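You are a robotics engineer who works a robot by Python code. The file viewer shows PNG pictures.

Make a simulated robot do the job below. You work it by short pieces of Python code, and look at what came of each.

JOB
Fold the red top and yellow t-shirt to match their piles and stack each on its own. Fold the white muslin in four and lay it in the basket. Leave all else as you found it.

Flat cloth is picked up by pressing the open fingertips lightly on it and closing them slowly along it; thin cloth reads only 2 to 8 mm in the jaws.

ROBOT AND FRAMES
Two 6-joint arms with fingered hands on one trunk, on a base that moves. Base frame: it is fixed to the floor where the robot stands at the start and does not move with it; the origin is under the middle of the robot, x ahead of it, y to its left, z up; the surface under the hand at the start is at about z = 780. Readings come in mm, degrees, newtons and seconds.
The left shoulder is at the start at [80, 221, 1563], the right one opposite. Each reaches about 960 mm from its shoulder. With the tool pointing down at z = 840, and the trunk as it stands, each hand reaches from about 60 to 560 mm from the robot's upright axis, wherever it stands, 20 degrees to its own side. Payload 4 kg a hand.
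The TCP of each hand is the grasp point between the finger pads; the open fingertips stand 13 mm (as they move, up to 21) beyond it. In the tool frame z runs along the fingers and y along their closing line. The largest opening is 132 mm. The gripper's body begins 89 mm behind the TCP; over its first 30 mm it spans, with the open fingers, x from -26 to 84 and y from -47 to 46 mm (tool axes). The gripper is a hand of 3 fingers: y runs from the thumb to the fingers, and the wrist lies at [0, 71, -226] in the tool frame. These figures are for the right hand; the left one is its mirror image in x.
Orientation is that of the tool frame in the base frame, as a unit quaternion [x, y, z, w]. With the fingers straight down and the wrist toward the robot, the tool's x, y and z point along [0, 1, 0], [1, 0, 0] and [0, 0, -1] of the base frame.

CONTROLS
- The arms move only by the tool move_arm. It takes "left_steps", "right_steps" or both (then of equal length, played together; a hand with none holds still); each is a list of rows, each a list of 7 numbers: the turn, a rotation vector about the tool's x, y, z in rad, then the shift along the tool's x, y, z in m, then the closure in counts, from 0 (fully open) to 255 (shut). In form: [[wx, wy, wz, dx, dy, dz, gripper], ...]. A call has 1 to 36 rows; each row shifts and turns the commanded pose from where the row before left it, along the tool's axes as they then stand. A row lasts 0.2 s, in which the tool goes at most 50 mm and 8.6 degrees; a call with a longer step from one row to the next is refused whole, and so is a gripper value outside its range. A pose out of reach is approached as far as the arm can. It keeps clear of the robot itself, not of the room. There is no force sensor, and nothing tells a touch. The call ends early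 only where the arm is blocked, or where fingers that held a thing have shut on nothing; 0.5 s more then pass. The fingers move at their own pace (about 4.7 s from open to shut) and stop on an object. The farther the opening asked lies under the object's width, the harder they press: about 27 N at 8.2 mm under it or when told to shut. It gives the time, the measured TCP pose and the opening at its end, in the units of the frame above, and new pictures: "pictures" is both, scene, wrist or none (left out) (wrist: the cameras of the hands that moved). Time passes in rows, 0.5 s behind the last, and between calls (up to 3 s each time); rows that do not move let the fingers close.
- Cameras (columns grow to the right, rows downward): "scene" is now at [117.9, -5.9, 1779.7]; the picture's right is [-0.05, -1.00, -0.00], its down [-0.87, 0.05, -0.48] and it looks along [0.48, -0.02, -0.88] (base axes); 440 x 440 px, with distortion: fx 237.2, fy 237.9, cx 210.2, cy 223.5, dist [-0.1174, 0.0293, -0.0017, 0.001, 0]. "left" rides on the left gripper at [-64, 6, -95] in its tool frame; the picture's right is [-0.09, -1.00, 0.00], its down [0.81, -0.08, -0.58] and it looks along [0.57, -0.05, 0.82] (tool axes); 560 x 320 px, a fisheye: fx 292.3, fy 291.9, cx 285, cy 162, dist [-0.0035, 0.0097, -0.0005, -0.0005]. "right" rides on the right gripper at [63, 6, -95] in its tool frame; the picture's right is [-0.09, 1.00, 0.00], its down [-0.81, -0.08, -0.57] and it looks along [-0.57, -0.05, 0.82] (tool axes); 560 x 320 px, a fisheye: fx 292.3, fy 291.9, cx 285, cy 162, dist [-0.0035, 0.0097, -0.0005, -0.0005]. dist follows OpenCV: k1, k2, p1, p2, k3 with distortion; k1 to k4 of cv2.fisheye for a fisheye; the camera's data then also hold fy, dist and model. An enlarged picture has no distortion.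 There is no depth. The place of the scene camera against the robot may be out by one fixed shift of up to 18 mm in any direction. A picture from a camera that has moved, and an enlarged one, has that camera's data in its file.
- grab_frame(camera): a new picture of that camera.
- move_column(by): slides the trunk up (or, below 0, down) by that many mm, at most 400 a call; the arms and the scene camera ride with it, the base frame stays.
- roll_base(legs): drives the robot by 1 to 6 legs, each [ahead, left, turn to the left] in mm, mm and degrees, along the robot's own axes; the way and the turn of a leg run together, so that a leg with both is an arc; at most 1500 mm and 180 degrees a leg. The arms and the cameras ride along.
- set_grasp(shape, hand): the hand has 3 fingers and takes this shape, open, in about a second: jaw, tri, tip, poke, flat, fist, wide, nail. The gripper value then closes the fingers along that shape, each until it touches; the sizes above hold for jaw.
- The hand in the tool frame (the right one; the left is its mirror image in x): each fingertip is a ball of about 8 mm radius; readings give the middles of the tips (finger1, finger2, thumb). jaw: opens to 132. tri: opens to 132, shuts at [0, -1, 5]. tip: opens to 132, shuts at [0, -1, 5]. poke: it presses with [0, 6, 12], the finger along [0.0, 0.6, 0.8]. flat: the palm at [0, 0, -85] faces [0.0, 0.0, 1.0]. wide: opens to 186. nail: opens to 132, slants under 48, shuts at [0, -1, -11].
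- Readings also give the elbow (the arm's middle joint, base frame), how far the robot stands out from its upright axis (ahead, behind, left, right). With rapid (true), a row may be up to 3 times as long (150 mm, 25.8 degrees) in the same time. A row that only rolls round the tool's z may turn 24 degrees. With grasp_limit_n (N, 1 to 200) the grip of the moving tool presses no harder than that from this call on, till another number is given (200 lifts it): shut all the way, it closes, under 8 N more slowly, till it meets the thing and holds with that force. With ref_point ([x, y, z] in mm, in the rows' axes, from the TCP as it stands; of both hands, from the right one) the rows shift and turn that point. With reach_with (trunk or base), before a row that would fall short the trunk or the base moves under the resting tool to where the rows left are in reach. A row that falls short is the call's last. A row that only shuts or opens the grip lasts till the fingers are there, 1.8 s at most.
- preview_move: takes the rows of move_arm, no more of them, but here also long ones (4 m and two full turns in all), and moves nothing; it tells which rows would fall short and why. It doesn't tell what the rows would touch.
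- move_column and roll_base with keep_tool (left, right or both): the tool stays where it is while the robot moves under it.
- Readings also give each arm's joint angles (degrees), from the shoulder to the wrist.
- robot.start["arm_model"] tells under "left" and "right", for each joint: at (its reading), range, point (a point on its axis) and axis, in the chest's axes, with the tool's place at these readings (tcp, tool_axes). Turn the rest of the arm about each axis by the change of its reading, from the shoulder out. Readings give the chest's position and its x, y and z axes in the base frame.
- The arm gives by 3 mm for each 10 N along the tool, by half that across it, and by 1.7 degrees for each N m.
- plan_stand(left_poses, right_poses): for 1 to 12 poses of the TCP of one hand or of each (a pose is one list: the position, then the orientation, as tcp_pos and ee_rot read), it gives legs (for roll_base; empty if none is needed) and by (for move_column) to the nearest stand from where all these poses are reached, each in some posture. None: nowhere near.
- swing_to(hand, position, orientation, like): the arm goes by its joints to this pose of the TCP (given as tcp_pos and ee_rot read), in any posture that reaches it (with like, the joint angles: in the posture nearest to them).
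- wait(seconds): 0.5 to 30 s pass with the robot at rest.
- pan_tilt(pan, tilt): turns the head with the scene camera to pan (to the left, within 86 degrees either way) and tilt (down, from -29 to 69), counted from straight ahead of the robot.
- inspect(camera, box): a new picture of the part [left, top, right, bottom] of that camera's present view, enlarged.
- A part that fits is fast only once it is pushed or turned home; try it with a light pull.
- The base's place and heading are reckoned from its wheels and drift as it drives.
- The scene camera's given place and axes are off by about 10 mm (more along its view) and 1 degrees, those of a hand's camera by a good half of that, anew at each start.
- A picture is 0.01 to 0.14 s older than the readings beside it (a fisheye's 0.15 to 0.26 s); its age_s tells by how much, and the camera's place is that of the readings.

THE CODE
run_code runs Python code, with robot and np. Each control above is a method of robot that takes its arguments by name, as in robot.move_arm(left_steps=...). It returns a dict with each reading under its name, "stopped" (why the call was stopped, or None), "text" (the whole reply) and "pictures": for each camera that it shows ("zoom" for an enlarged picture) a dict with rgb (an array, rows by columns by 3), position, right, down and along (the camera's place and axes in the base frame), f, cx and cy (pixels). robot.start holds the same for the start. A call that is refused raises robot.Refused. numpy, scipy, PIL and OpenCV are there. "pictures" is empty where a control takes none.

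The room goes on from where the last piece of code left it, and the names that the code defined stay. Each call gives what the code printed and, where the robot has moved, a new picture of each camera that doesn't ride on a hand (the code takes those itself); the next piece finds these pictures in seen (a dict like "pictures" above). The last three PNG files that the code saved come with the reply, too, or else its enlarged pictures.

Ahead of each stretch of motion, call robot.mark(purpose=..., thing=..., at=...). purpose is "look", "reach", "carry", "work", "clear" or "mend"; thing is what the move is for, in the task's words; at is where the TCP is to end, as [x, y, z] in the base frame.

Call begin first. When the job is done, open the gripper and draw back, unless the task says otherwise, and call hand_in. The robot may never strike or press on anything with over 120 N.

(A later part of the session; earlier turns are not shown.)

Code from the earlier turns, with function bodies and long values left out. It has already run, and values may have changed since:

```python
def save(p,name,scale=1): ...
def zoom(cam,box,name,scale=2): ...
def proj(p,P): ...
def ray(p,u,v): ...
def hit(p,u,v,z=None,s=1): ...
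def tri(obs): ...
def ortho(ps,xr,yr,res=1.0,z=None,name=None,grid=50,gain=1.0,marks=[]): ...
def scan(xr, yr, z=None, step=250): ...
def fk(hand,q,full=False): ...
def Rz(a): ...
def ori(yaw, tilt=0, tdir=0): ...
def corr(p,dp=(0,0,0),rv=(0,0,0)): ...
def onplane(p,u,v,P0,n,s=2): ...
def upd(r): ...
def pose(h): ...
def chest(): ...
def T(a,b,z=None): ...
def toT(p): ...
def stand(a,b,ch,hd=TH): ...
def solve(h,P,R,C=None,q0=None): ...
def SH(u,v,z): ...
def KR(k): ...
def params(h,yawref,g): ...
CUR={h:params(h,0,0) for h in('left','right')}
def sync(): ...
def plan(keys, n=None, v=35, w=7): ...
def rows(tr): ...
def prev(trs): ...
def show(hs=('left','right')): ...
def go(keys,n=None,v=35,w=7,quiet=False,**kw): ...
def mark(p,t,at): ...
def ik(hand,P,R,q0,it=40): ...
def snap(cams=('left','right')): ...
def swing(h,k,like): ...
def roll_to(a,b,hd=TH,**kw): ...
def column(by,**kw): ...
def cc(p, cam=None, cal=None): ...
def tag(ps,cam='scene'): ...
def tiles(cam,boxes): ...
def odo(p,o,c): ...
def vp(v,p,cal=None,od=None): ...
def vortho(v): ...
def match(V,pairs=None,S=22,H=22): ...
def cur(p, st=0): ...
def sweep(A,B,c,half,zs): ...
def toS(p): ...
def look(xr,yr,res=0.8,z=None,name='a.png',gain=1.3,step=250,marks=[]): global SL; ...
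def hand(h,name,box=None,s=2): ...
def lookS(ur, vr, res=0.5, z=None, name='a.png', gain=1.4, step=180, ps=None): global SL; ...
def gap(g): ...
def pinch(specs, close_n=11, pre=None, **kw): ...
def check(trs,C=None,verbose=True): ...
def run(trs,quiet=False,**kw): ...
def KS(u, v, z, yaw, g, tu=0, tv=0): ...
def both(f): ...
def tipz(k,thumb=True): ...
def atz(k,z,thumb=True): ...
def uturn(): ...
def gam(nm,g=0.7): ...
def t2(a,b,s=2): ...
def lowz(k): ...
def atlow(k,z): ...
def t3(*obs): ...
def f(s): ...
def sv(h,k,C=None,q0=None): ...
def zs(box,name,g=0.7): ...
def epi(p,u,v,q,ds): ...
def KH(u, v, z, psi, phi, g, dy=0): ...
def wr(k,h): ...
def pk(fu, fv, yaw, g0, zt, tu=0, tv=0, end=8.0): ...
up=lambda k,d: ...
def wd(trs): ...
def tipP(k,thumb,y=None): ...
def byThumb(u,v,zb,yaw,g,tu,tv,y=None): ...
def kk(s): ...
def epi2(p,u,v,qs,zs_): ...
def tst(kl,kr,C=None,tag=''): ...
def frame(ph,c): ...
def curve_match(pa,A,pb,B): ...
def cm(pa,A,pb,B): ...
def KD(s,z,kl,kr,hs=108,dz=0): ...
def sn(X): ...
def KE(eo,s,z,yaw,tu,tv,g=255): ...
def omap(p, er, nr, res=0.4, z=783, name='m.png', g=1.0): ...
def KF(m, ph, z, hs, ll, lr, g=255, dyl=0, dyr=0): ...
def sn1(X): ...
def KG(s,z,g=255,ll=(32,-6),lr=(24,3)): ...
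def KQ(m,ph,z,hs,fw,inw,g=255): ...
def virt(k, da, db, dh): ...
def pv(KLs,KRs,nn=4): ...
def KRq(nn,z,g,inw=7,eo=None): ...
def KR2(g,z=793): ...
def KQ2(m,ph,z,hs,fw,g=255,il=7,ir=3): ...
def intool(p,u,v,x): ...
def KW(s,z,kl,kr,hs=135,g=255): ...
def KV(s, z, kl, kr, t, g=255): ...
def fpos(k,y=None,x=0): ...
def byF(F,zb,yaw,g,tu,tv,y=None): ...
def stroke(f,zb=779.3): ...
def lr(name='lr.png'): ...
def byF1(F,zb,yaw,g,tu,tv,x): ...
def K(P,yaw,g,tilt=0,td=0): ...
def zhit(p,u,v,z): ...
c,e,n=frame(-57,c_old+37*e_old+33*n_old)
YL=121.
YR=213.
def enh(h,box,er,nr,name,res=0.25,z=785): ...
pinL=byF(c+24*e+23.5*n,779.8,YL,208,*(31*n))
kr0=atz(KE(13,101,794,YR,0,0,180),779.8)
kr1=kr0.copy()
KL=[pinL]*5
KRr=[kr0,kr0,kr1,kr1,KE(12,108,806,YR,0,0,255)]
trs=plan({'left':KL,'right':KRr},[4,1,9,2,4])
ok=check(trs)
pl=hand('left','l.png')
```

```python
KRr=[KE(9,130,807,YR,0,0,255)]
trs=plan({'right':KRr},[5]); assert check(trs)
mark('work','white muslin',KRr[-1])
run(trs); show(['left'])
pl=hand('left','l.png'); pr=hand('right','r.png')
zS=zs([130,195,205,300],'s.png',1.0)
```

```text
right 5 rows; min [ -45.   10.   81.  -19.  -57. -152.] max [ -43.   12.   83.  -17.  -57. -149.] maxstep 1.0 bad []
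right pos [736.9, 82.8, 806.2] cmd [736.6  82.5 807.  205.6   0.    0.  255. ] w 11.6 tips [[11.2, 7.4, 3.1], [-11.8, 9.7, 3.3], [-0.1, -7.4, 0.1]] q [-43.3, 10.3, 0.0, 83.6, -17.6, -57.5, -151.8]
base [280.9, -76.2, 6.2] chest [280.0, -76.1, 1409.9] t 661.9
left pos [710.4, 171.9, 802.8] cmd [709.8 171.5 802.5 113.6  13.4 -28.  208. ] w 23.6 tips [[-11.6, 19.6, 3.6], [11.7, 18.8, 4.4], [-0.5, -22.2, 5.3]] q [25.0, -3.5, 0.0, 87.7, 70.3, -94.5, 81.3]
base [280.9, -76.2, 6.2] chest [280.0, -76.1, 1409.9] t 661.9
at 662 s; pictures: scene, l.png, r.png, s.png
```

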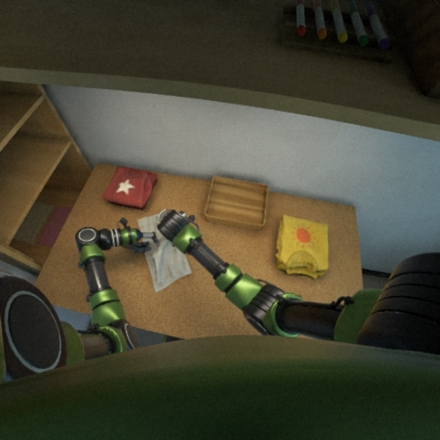

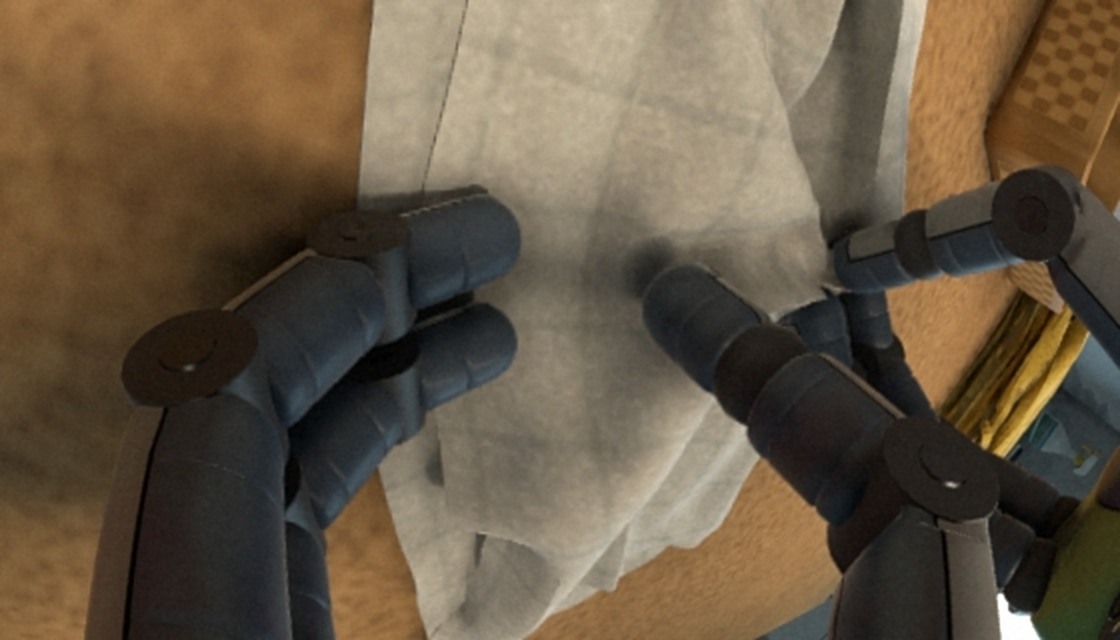

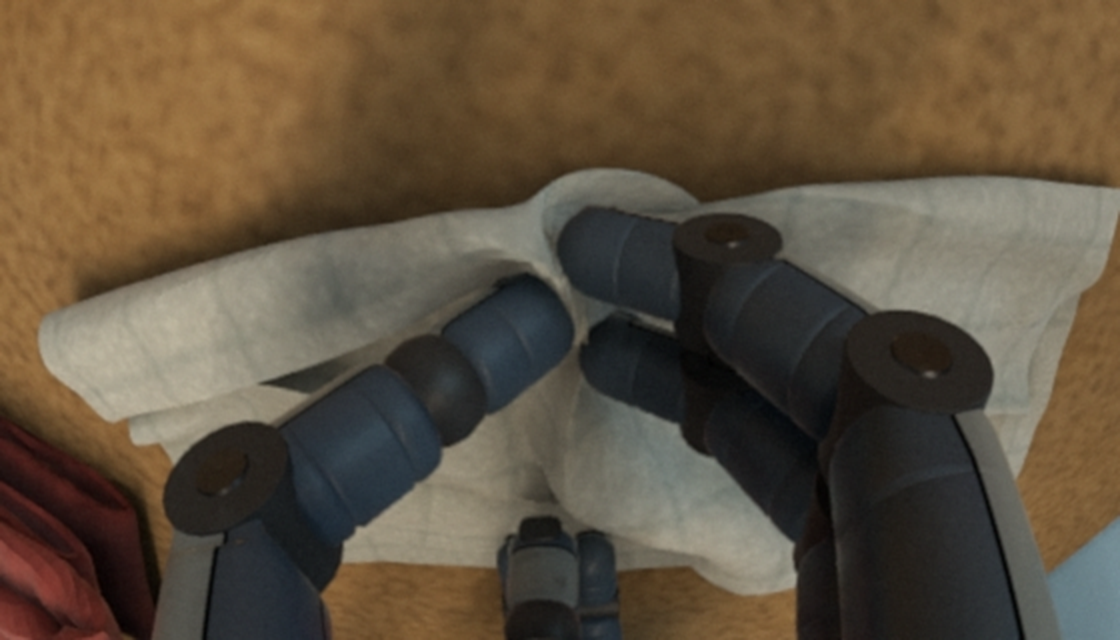

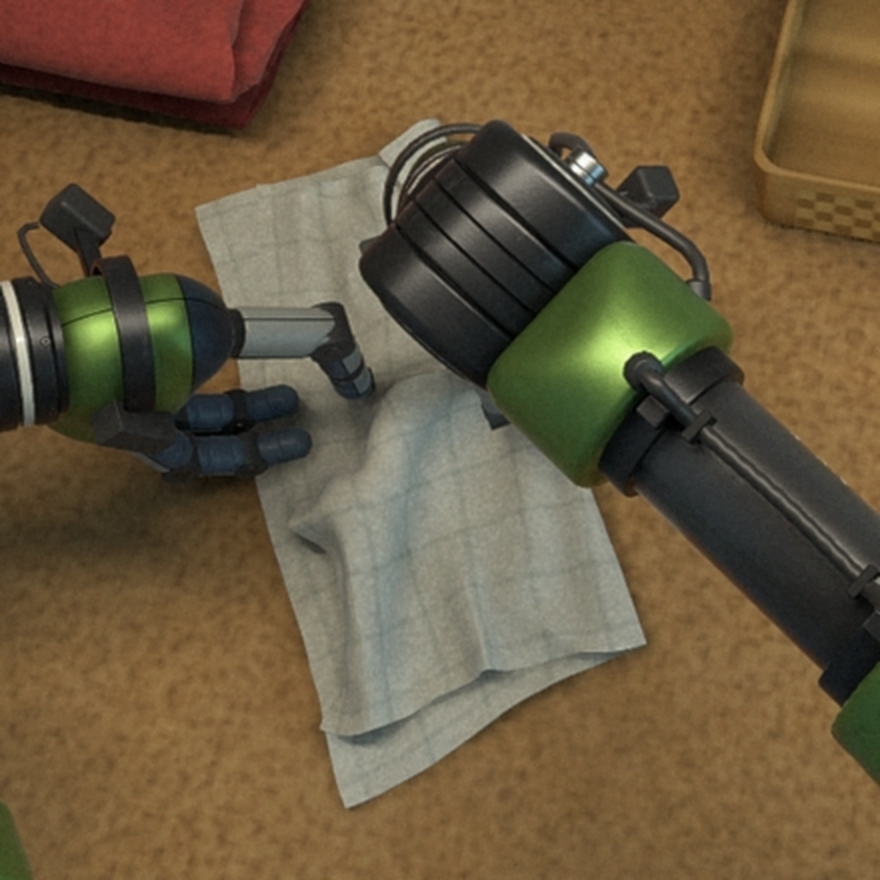

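```python
YL=122.
k0=atz(KE(4,29.5,794,YL,0,0,193),779.8); k1=atz(KE(4,39,794,YL,0,0,255),780.0)
print([sn(fpos(k0,None,x)) for x in(-12,12)])
KL=[up(pinL,7),up(k0,13),up(k0,5)]
KRr=[CUR['right'].copy(),KE(8,133,805,YR,0,0,255),KE(8,133,805,YR,0,0,255)]
trs=plan({'left':KL,'right':KRr},[2,5,2]); assert check(trs); print(wd(trs),[round(lowz(k)) for k in trs['left']])
mark('reach','white muslin',k1)
run(trs)
pl=hand('left','l.png'); pr=hand('right','r.png')
zl=enh('left',[170,0,400,230],(-60,80),(-20,120),'m.png',0.2,784)
```

```text
[[16.0, 6.0, 787.0], [-8.0, 5.0, 787.0]]
left 10 rows; min [  8.  -7.  87.  39. -94.  81.] max [ 25.  -3. 103.  70. -87. 102.] maxstep 8.0 bad []
right 10 rows; min [ -43.   10.   83.  -17.  -57. -152.] max [ -43.   11.   83.  -17.  -57. -152.] maxstep 0.0 bad []
[292. 291. 291. 284. 265. 241. 215. 195. 187. 187. 188.] [780, 784, 787, 787, 788, 789, 791, 792, 792, 788, 784]
left pos [689.0, 171.7, 796.6] cmd [688.7 171.  797.  114.6   0.    0.  193. ] w 30.8 tips [[-11.6, 23.7, 5.0], [12.3, 24.1, 5.8], [0.0, -25.3, 4.5]] q [8.7, -7.2, 0.0, 101.9, 39.4, -87.3, 100.5]
right pos [737.2, 80.0, 804.5] cmd [737.   79.4 805.  205.6   0.    0.  255. ] w 11.6 tips [[11.2, 7.4, 3.1], [-11.8, 9.7, 3.3], [-0.1, -7.4, 0.1]] q [-43.1, 9.9, 0.0, 83.7, -17.4, -57.3, -152.0]
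base [280.9, -76.2, 6.2] chest [280.1, -76.0, 1409.9] t 664.9
at 665 s; pictures: scene, l.png, r.png, m.png
```

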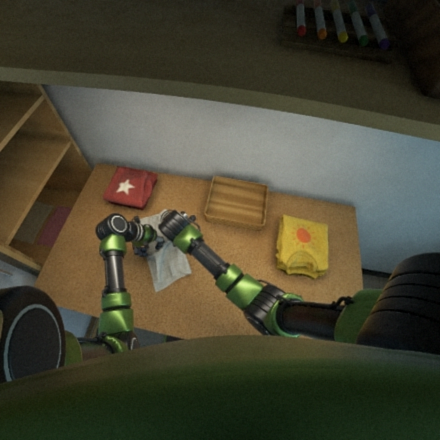

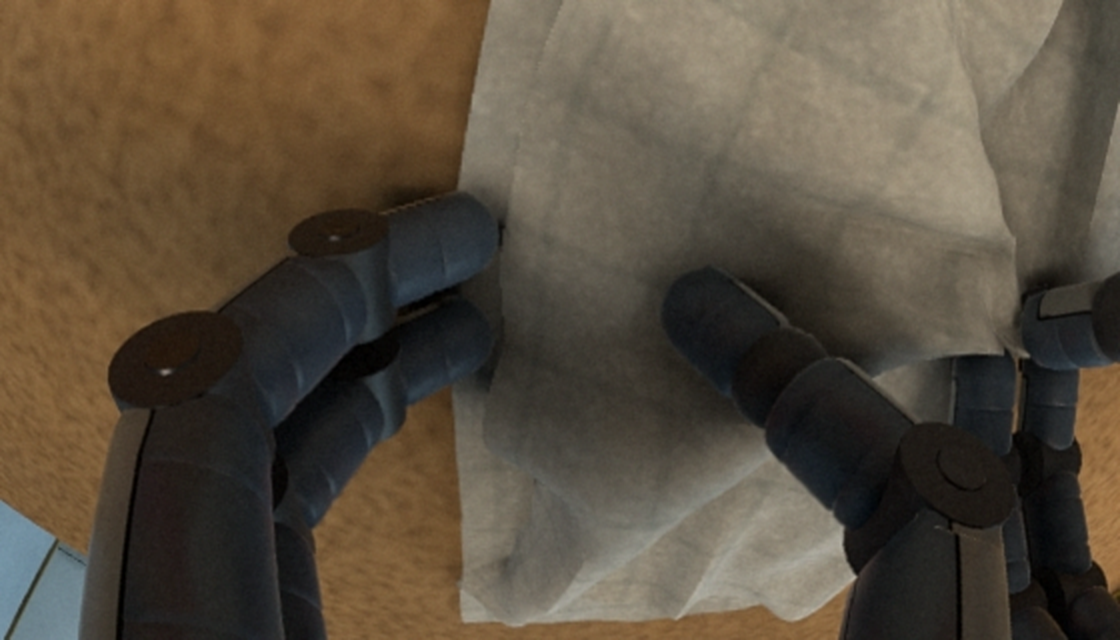

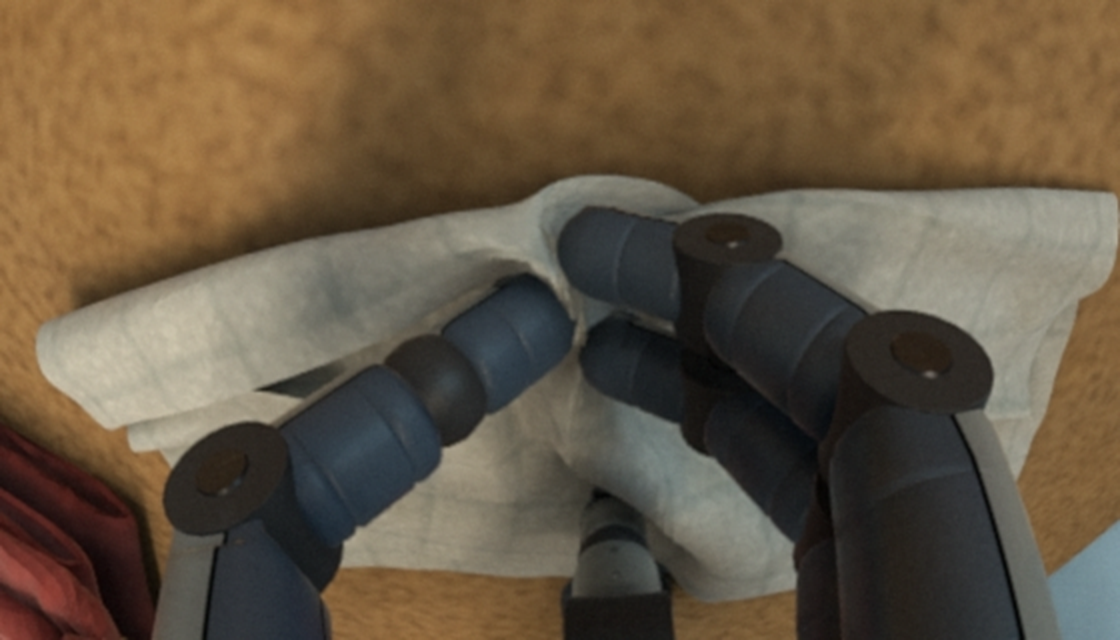

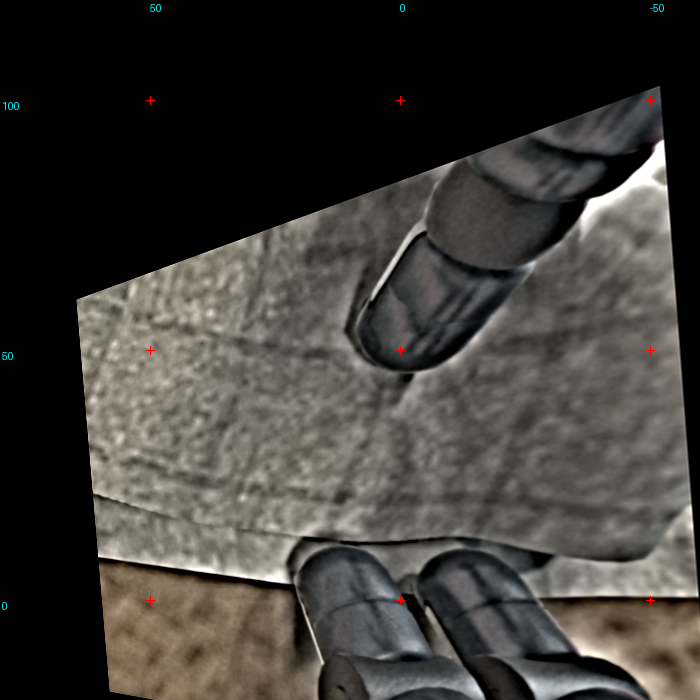

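```python
k0=atz(KE(4,31.0,794,YL+1,0,0,193),779.8); k1=atz(KE(4,41,794,YL+1,0,0,255),780.0)
KL=[k0,k0,k1,k1,KE(4,42,822,YL+1,0,0,255)]
r0=CUR['right'].copy()
KRr=[r0,r0,KE(8,131,802,YR,0,0,255),KE(8,131,802,YR,0,0,255),KE(7,131,820,YR,0,0,255)]
trs=plan({'left':KL,'right':KRr},[2,1,9,2,5]); assert check(trs); print(wd(trs))
mark('work','white muslin',KL[-1])
run(trs)
pl=hand('left','l.png'); pr=hand('right','r.png')
zS=zs([130,195,205,300],'s.png',1.0)
```

```text
left 19 rows; min [  6.  -7. 100.  39. -88. 101.] max [  8.  -6. 105.  39. -84. 106.] maxstep 1.0 bad []
right 19 rows; min [ -43.   10.   83.  -18.  -59. -153.] max [ -43.   10.   86.  -17.  -57. -152.] maxstep 1.0 bad []
[188. 187. 186. 186. 186. 185. 183. 181. 179. 178. 176. 175. 175. 175. 175. 175. 174. 174. 174. 174.]
left pos [694.6, 160.4, 821.6] cmd [694.1 159.7 822.  115.6   0.    0.  255. ] w 10.6 tips [[-12.2, 9.5, 3.7], [11.9, 8.2, 2.4], [-0.7, -3.2, -0.6]] q [6.6, -6.9, 0.0, 105.7, 38.9, -88.7, 105.5]
right pos [735.4, 80.9, 819.2] cmd [735.2  80.8 820.  205.6   0.    0.  255. ] w 11.6 tips [[11.2, 7.4, 3.1], [-11.8, 9.7, 3.3], [-0.1, -7.4, 0.1]] q [-43.3, 9.8, 0.0, 86.3, -17.1, -59.8, -152.6]
base [280.9, -76.2, 6.2] chest [280.2, -76.1, 1409.9] t 669.6
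at 670 s; pictures: scene, l.png, r.png, s.png
```

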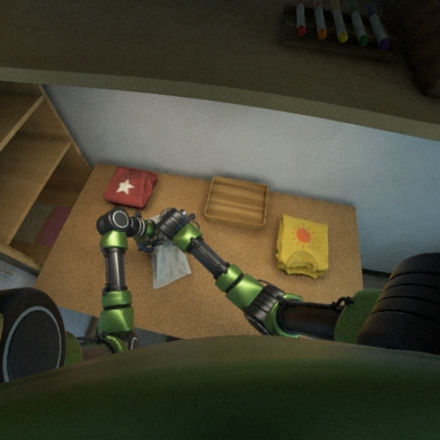

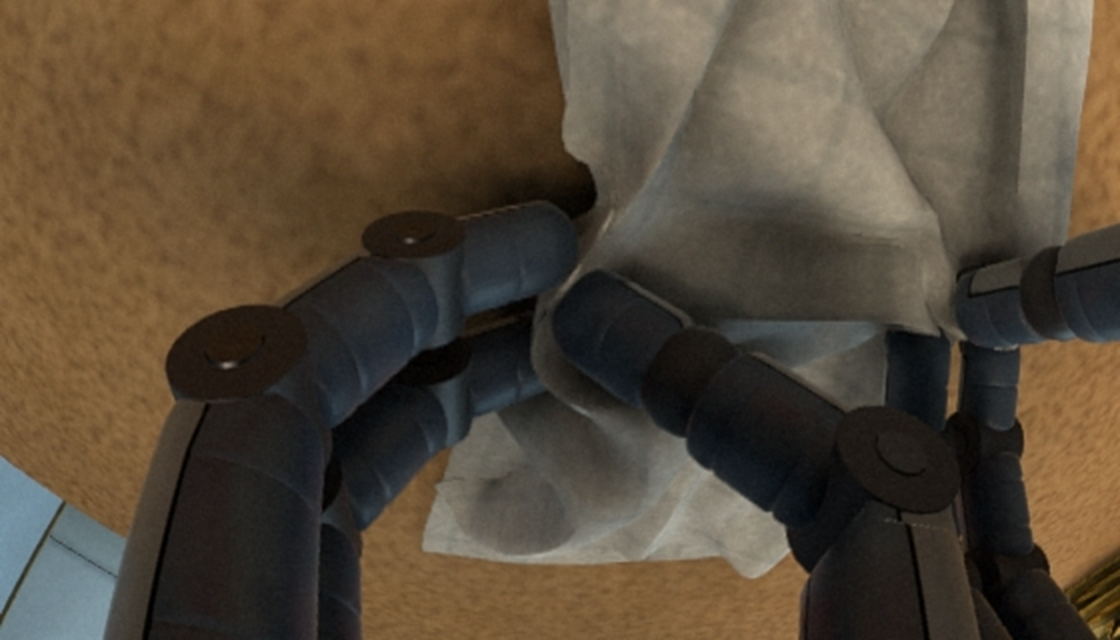

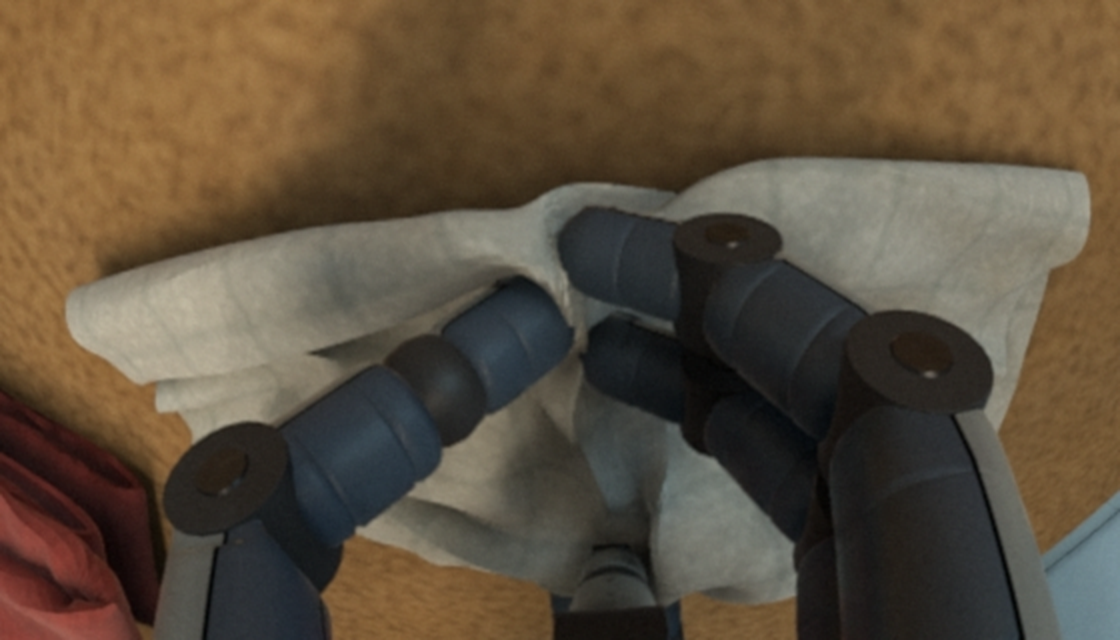

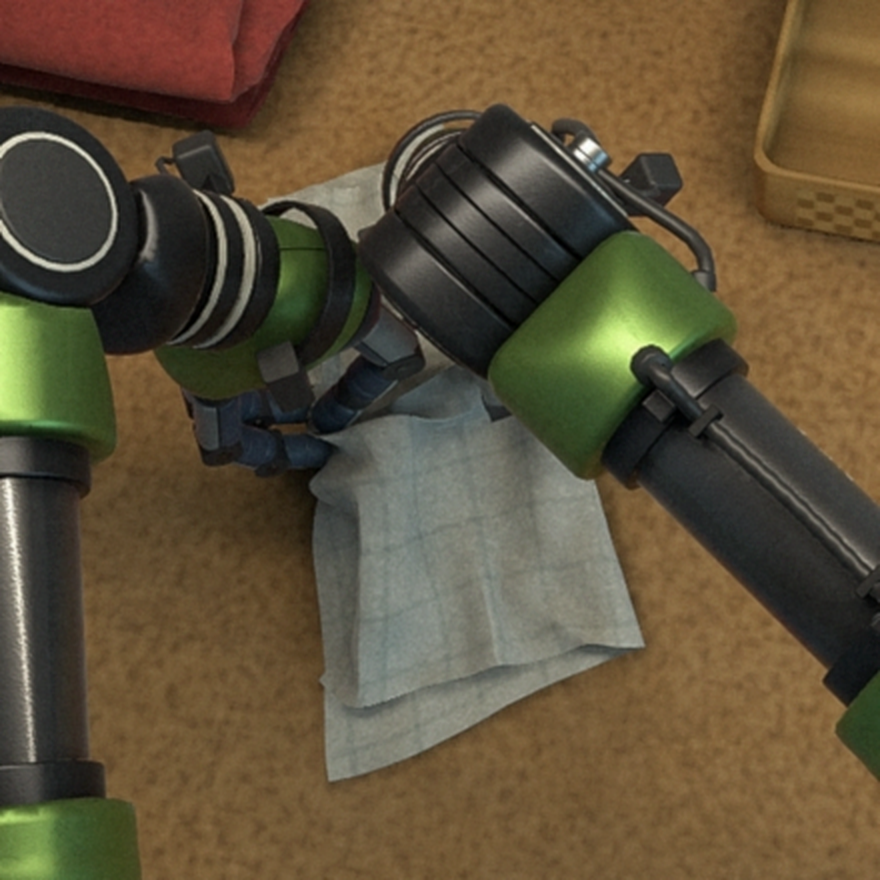

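```python
def KP(m,ph,z,fw,D=94,g=255,dz=0,il=0,ir=0):
    m=np.array(m,float); ee=np.array([np.cos(np.radians(ph)),np.sin(np.radians(ph))]); nn_=np.array([ee[1],-ee[0]])
    return KS(*(m-D/2*nn_),z,ph+90,g,*(fw*ee+il*nn_)),KS(*(m+D/2*nn_),z+dz,ph+180,g,*(fw*ee-ir*nn_))
m0=(toS(CUR['left'])+toS(CUR['right']))/2; print(m0)
ks=[KP(m0,33,880,2,92,dz=-4),KP(m0+[2,-4],32,945,6,94,dz=-6),KP(m0+[10,-40],27,976,10,94,dz=-6)]
trs=plan({'left':[k[0] for k in ks],'right':[k[1] for k in ks]},[5,5,5]); print(check(trs),wd(trs))
bc=-41
ks2=[KP((740,70),12,976,12,dz=-6),KP((775,bc+15),2,976,14,dz=-6),KP((828,bc),0,962,17,dz=-6),KP((888,bc),0,920,21,dz=-5),KP((940,bc),0,868,25,dz=-4),KP((974,bc),0,830,28,dz=-2),KP((988,bc),0,810,28)]
trs2=plan({'left':[k[0] for k in ks+ks2],'right':[k[1] for k in ks+ks2]},[5,5,5,5,5,4,4,4,4,3]); print(check(trs2),wd(trs2))
```

```text
[693.2 211.3]
left 15 rows; min [  -1.   -7.  105.   37. -101.  106.] max [  6.  -4. 129.  39. -88. 116.] maxstep 2.0 bad []
right 15 rows; min [ -44.    5.   86.  -22.  -75. -156.] max [ -42.   10.  116.  -17.  -59. -153.] maxstep 2.0 bad []
True [174. 174. 175. 176. 177. 178. 178. 179. 179. 179. 180. 180. 180. 180. 180. 180.]
left 44 rows; min [ -28.   -7.   33.   34. -101.   66.] max [  6.  40. 129.  48. -49. 117.] maxstep 5.0 bad []
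right 44 rows; min [ -44.  -10.   75.  -47.  -76. -156.] max [  -7.   10.  130.  -17.  -25. -128.] maxstep 4.0 bad []
True [174. 174. 175. 176. 177. 178. 178. 179. 179. 179. 180. 180. 180. 180. 180. 180. 180. 180. 180. 180. 180. 180. 180. 180. 180. 180. 181. 181. 180. 180. 181.
 181. 180. 180. 180. 180. 180. 180. 180. 180. 180. 180. 180. 180. 180.]
at 670 s; pictures: none, as the robot has not moved
```

```python
mark('work','white muslin',ks[-1][1])
run(trs)
pl=hand('left','l.png'); pr=hand('right','r.png')
zS=zs([125,170,235,290],'s.png',1.0)
```

```text
left pos [704.1, 123.5, 975.5] cmd [703.6 123.6 976.  109.6   9.4   3.4 255. ] w 10.6 tips [[-12.2, 9.5, 3.7], [11.9, 8.2, 2.4], [-0.7, -3.2, -0.6]] q [-1.2, -4.6, 0.0, 129.7, 36.9, -101.4, 116.3]
right pos [735.2, 34.8, 969.4] cmd [735.2  35.  970.  199.6   9.4   3.4 255. ] w 11.6 tips [[11.2, 7.4, 3.1], [-11.8, 9.7, 3.3], [-0.1, -7.4, 0.1]] q [-43.0, 4.5, 0.0, 116.1, -23.1, -75.6, -154.2]
base [280.9, -76.2, 6.2] chest [280.0, -76.5, 1409.9] t 673.1
at 674 s; pictures: scene, l.png, r.png, s.png
```

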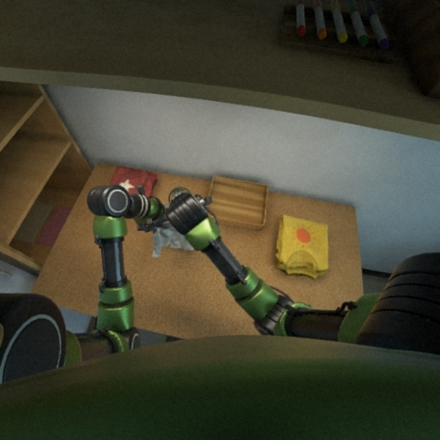

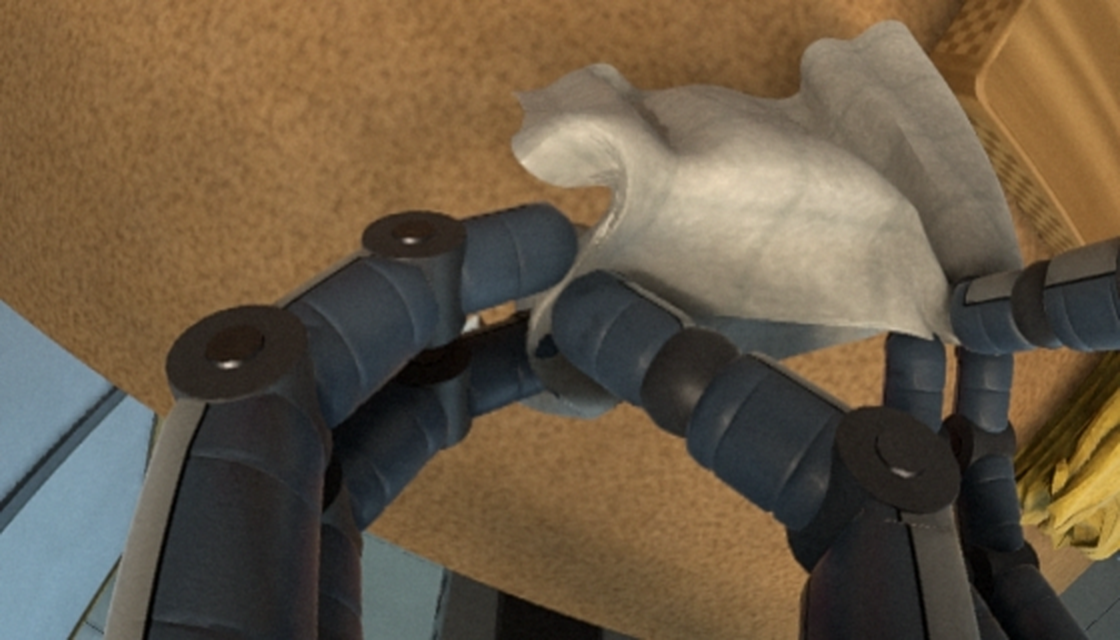

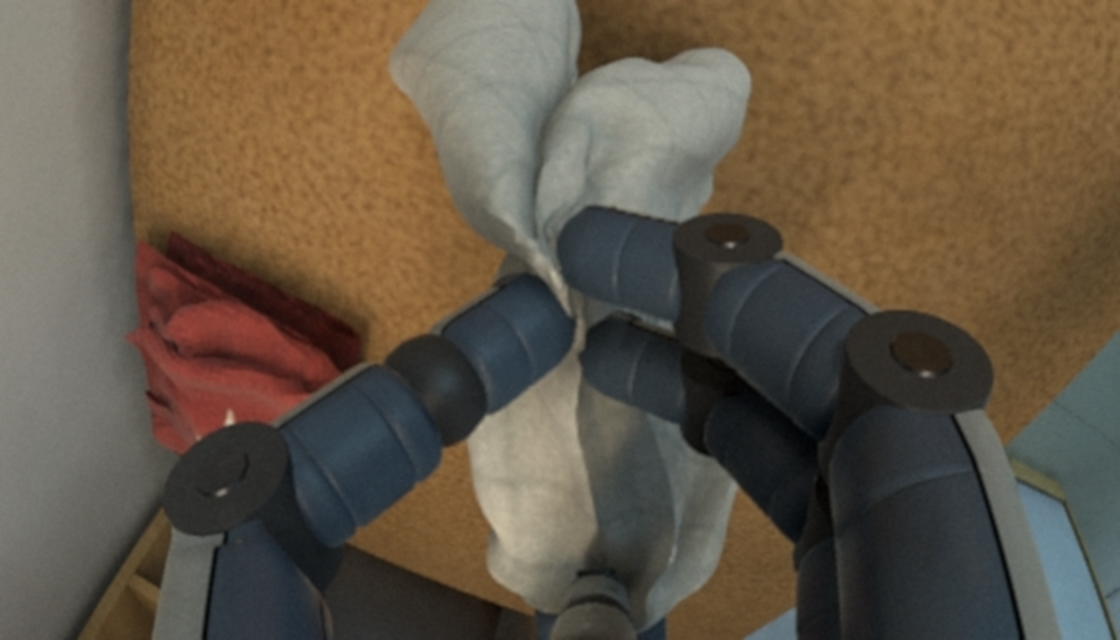

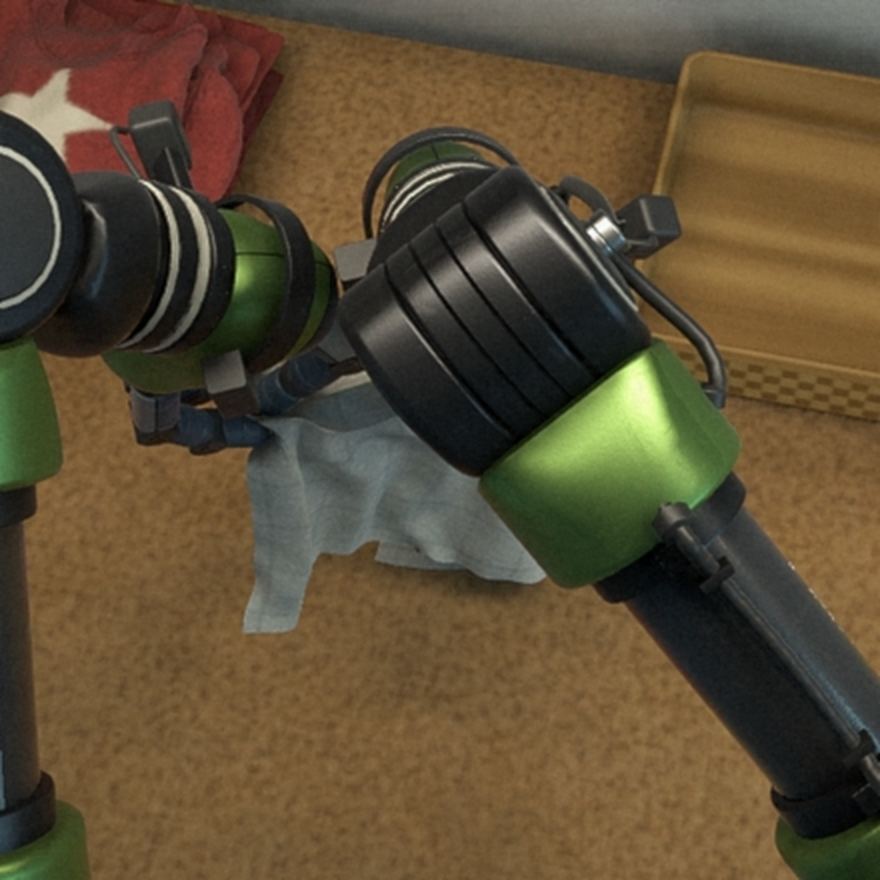

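```python
bc=-49
def KP2(m,ph,z,fl,fr,dz=0,da=0,D=94):
    a_=KP(m,ph,z,fl,D)[0]; b_=KP((m[0]+da,m[1]),ph,z+dz,fr,D)[1]; return a_,b_
ks2=[KP2((738,70),13,976,13,12,-6),KP2((775,bc+12),2,975,16,14,-6),KP2((830,bc),0,962,20,17,-6,-2),KP2((890,bc),0,920,26,21,-5,-3),KP2((943,bc),0,868,32,25,-4,-4),KP2((977,bc),0,832,36,28,-3,-5),KP2((992,bc),0,812,37,29,-2,-6)]
trs=plan({'left':[k[0] for k in ks2],'right':[k[1] for k in ks2]},[5,5,4,5,5,4,4]); ok=check(trs); print(ok,wd(trs)); assert ok
kl=ks2[-1][0]; print([np.round(toS(kl[:3]+KR(kl)@np.array(p))) for p in[(-84,0,-89),(-100,0,-130),(-28,0,-10)]],lowz(kl),lowz(ks2[-1][1]))
mark('carry','white muslin',ks2[-1][1])
run(trs)
pl=hand('left','l.png'); pr=hand('right','r.png')
zS=zs([190,160,290,260],'s.png',1.0)
```

```text
left 32 rows; min [ -30.   -4.   40.   33. -101.   60.] max [ -1.  34. 129.  51. -43. 116.] maxstep 4.0 bad []
right 32 rows; min [ -42.  -11.   76.  -49.  -76. -155.] max [  -6.    8.  130.  -22.  -24. -127.] maxstep 4.0 bad []
True [180. 180. 179. 179. 179. 179. 178. 178. 177. 177. 177. 178. 177. 177. 177. 176. 176. 175. 175. 174. 174. 173. 173. 172. 172. 172. 171. 171. 171. 171. 171.
 171. 171.]
[array([1006.,   -2.]), array([994.,  -2.]), array([1008.,   -2.])] 792.7850421719389 793.7484245023323
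left pos [983.5, -130.5, 810.3] cmd [ 983.5 -129.7  812.    82.6   36.7   -4.8  255. ] w 10.4 tips [[-12.2, 9.5, 3.7], [11.9, 8.2, 2.4], [-0.7, -3.2, -0.6]] q [-26.3, 32.7, 0.0, 42.8, 49.7, -43.3, 61.7]
right pos [966.0, -222.5, 809.2] cmd [ 965.4 -222.2  810.   172.6   28.8   -3.7  255. ] w 11.4 tips [[11.2, 7.4, 3.1], [-11.8, 9.7, 3.3], [-0.1, -7.4, 0.1]] q [-6.0, 7.3, 0.0, 77.5, -48.3, -24.5, -127.2]
base [280.9, -76.2, 6.2] chest [281.8, -77.8, 1409.9] t 681.5
at 681 s; pictures: scene, l.png, r.png, s.png
```

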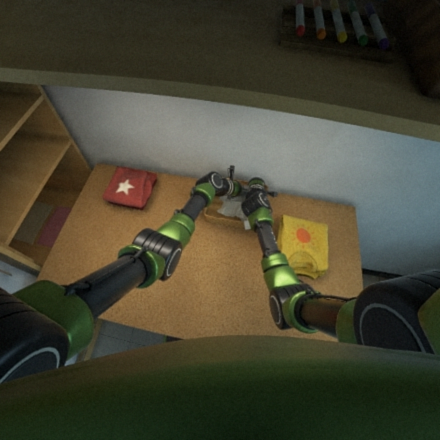

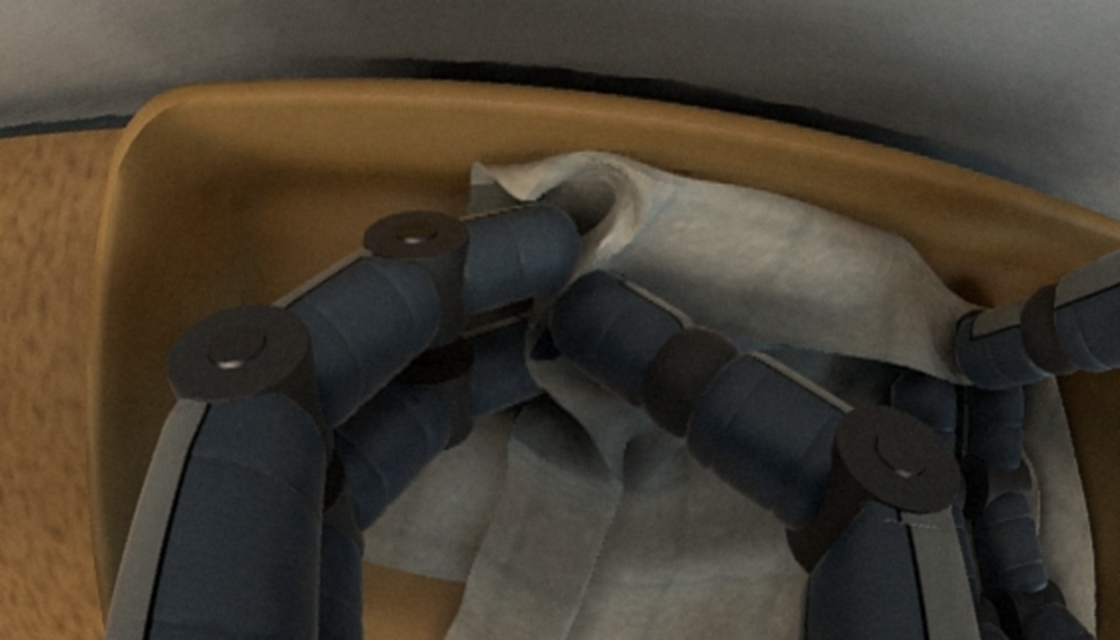

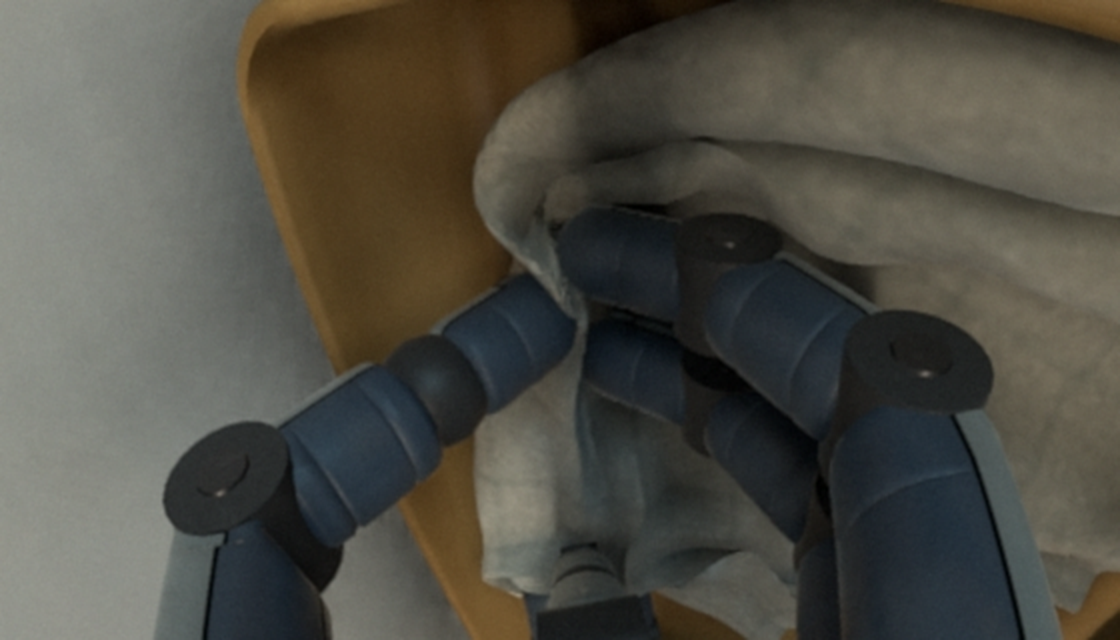

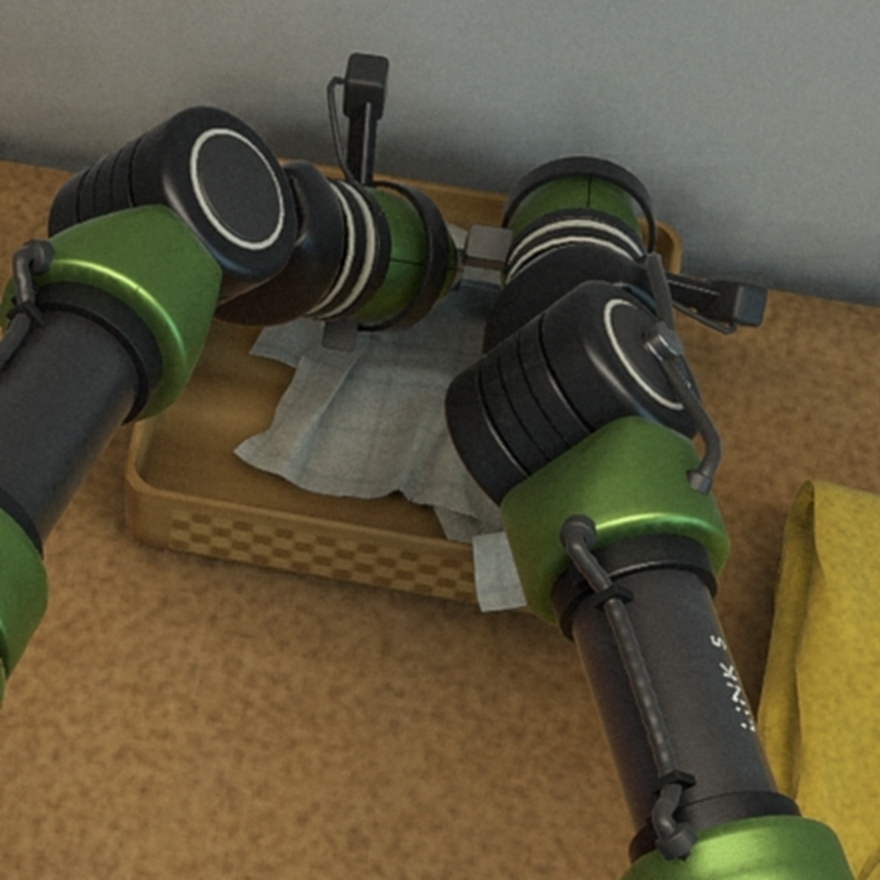

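```python
zS=zs([212,190,262,240],'s.png',0.9)
zr=hand('right','r.png',[360,0,560,320],1); gam('r.png',0.7)
zl=hand('left','l.png',[150,40,400,320],1); gam('l.png',0.7)
```

```text
at 681 s; pictures: s.png, r.png, l.png
```

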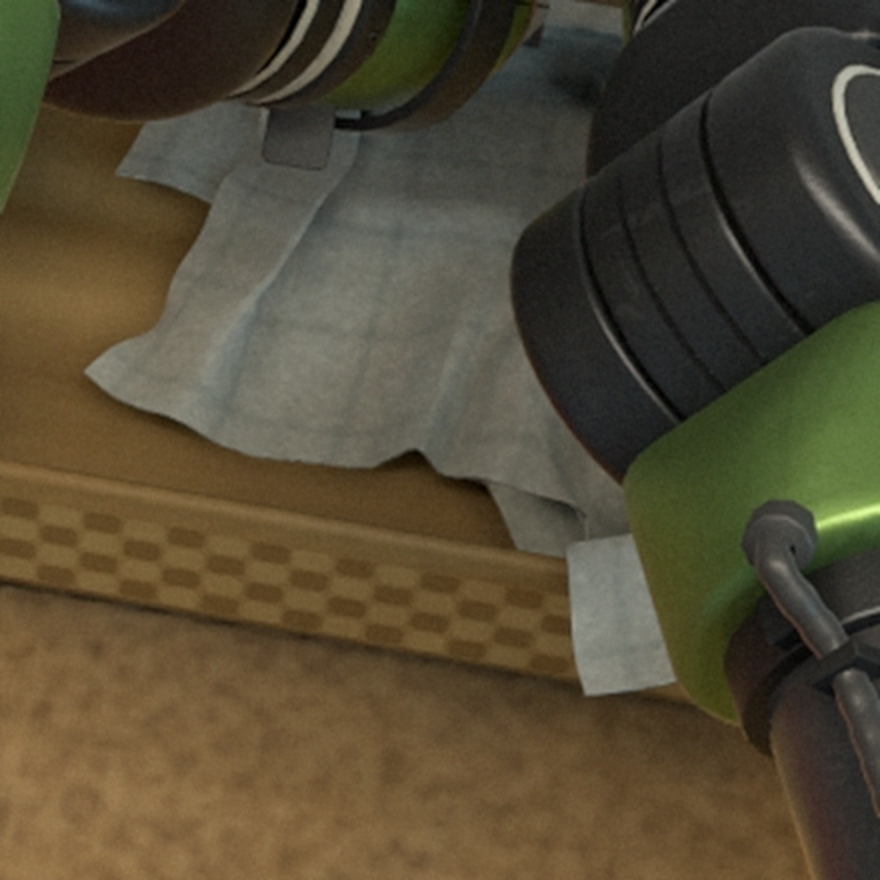

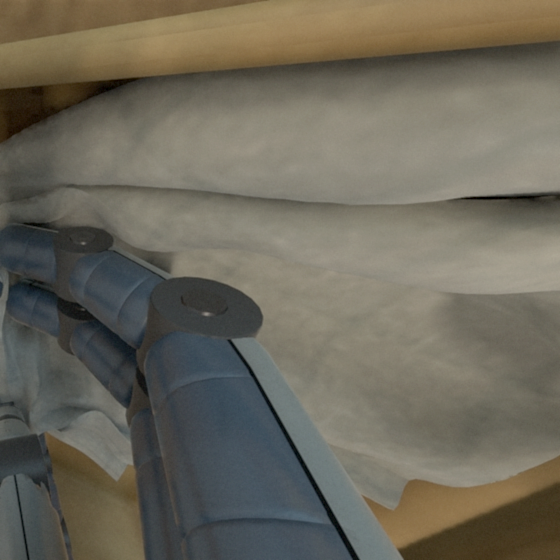

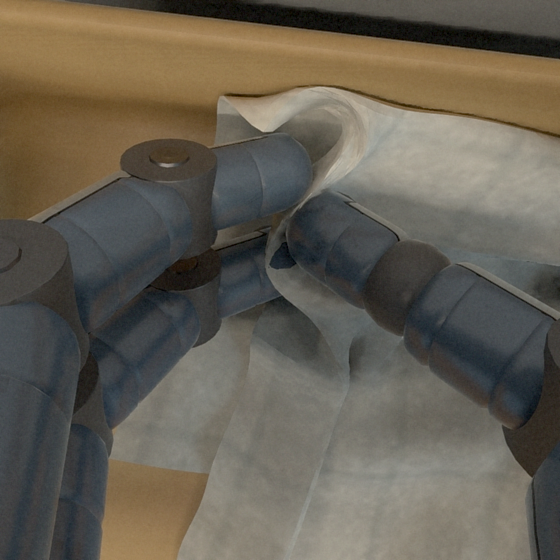

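```python
sc=np.asarray(zS['rgb']).shape[0]/880; print(sc)
for nm,(u,v,z) in dict(rimcloth=(570,545,836),rim2=(630,535,836),hang=(585,693,795),hang2=(585,693,810),rim=(300,520,834),topcorner=(85,375,792),farcorner=(120,175,790),end=(420,452,795),end2=(580,510,800),l2=(490,485,792),l2b=(520,548,815)).items():
    X=zhit(zS,u*sc,v*sc,z); print(nm,np.round(toS(X)),z,'dL',round(np.linalg.norm(X-pose('left')[0])),'dR',round(np.linalg.norm(X-pose('right')[0])))
```

```text
0.5
rimcloth [826. -80.] 836 dL 185 dR 163
rim2 [831. -93.] 836 dL 186 dR 158
hang [812. -91.] 795 dL 201 dR 175
hang2 [804. -90.] 810 dL 207 dR 183
rim [822. -20.] 834 dL 172 dR 183
topcorner [875.  36.] 792 dL 125 dR 174
farcorner [934.  37.] 790 dL 73 dR 145
end [868. -46.] 795 dL 133 dR 130
end2 [856. -84.] 800 dL 159 dR 131
l2 [864. -63.] 792 dL 143 dR 129
l2b [835. -71.] 815 dL 171 dR 154
at 681 s; pictures: none, as the robot has not moved
```

```python
ks2=[KP2((984,bc),0,850,35,28,-2,-5),KP2((950,bc),2,935,28,24,-2,-3),KP2((880,bc+15),7,1000,22,20,0,0),KP2((800,0),13,1010,18,18,0,0)]
trs=plan({'left':[k[0] for k in ks2],'right':[k[1] for k in ks2]},[3,4,4,4]); ok=check(trs); print(ok,wd(trs).min()); assert ok
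mark('mend','white muslin',ks2[-1][1])
run(trs)
pl=hand('left','l.png'); pr=hand('right','r.png')
zS=zs([160,150,290,280],'s.png',1.0)
```

```text
left 15 rows; min [-28.  11.  41.  28. -92.  60.] max [-26.  34. 116.  50. -43. 120.] maxstep 6.0 bad []
right 15 rows; min [ -18.   -4.   77.  -49.  -70. -165.] max [  -6.    8.  130.  -15.  -24. -127.] maxstep 5.0 bad []
True 171.0
left pos [788.4, -56.4, 1008.8] cmd [ 788.8  -56.3 1010.    95.6   17.9    1.8  255. ] w 10.4 tips [[-12.2, 9.5, 3.7], [11.9, 8.2, 2.4], [-0.7, -3.2, -0.6]] q [-26.9, 10.6, 0.0, 116.5, 28.1, -92.4, 119.8]
right pos [798.6, -150.5, 1009.4] cmd [ 797.9 -149.8 1010.   185.6   17.9    1.8  255. ] w 11.4 tips [[11.2, 7.4, 3.1], [-11.8, 9.7, 3.3], [-0.1, -7.4, 0.1]] q [-18.1, -4.8, 0.0, 130.6, -16.7, -69.8, -164.1]
base [280.9, -76.2, 6.2] chest [280.6, -77.4, 1409.9] t 685.0
at 686 s; pictures: scene, l.png, r.png, s.png
```

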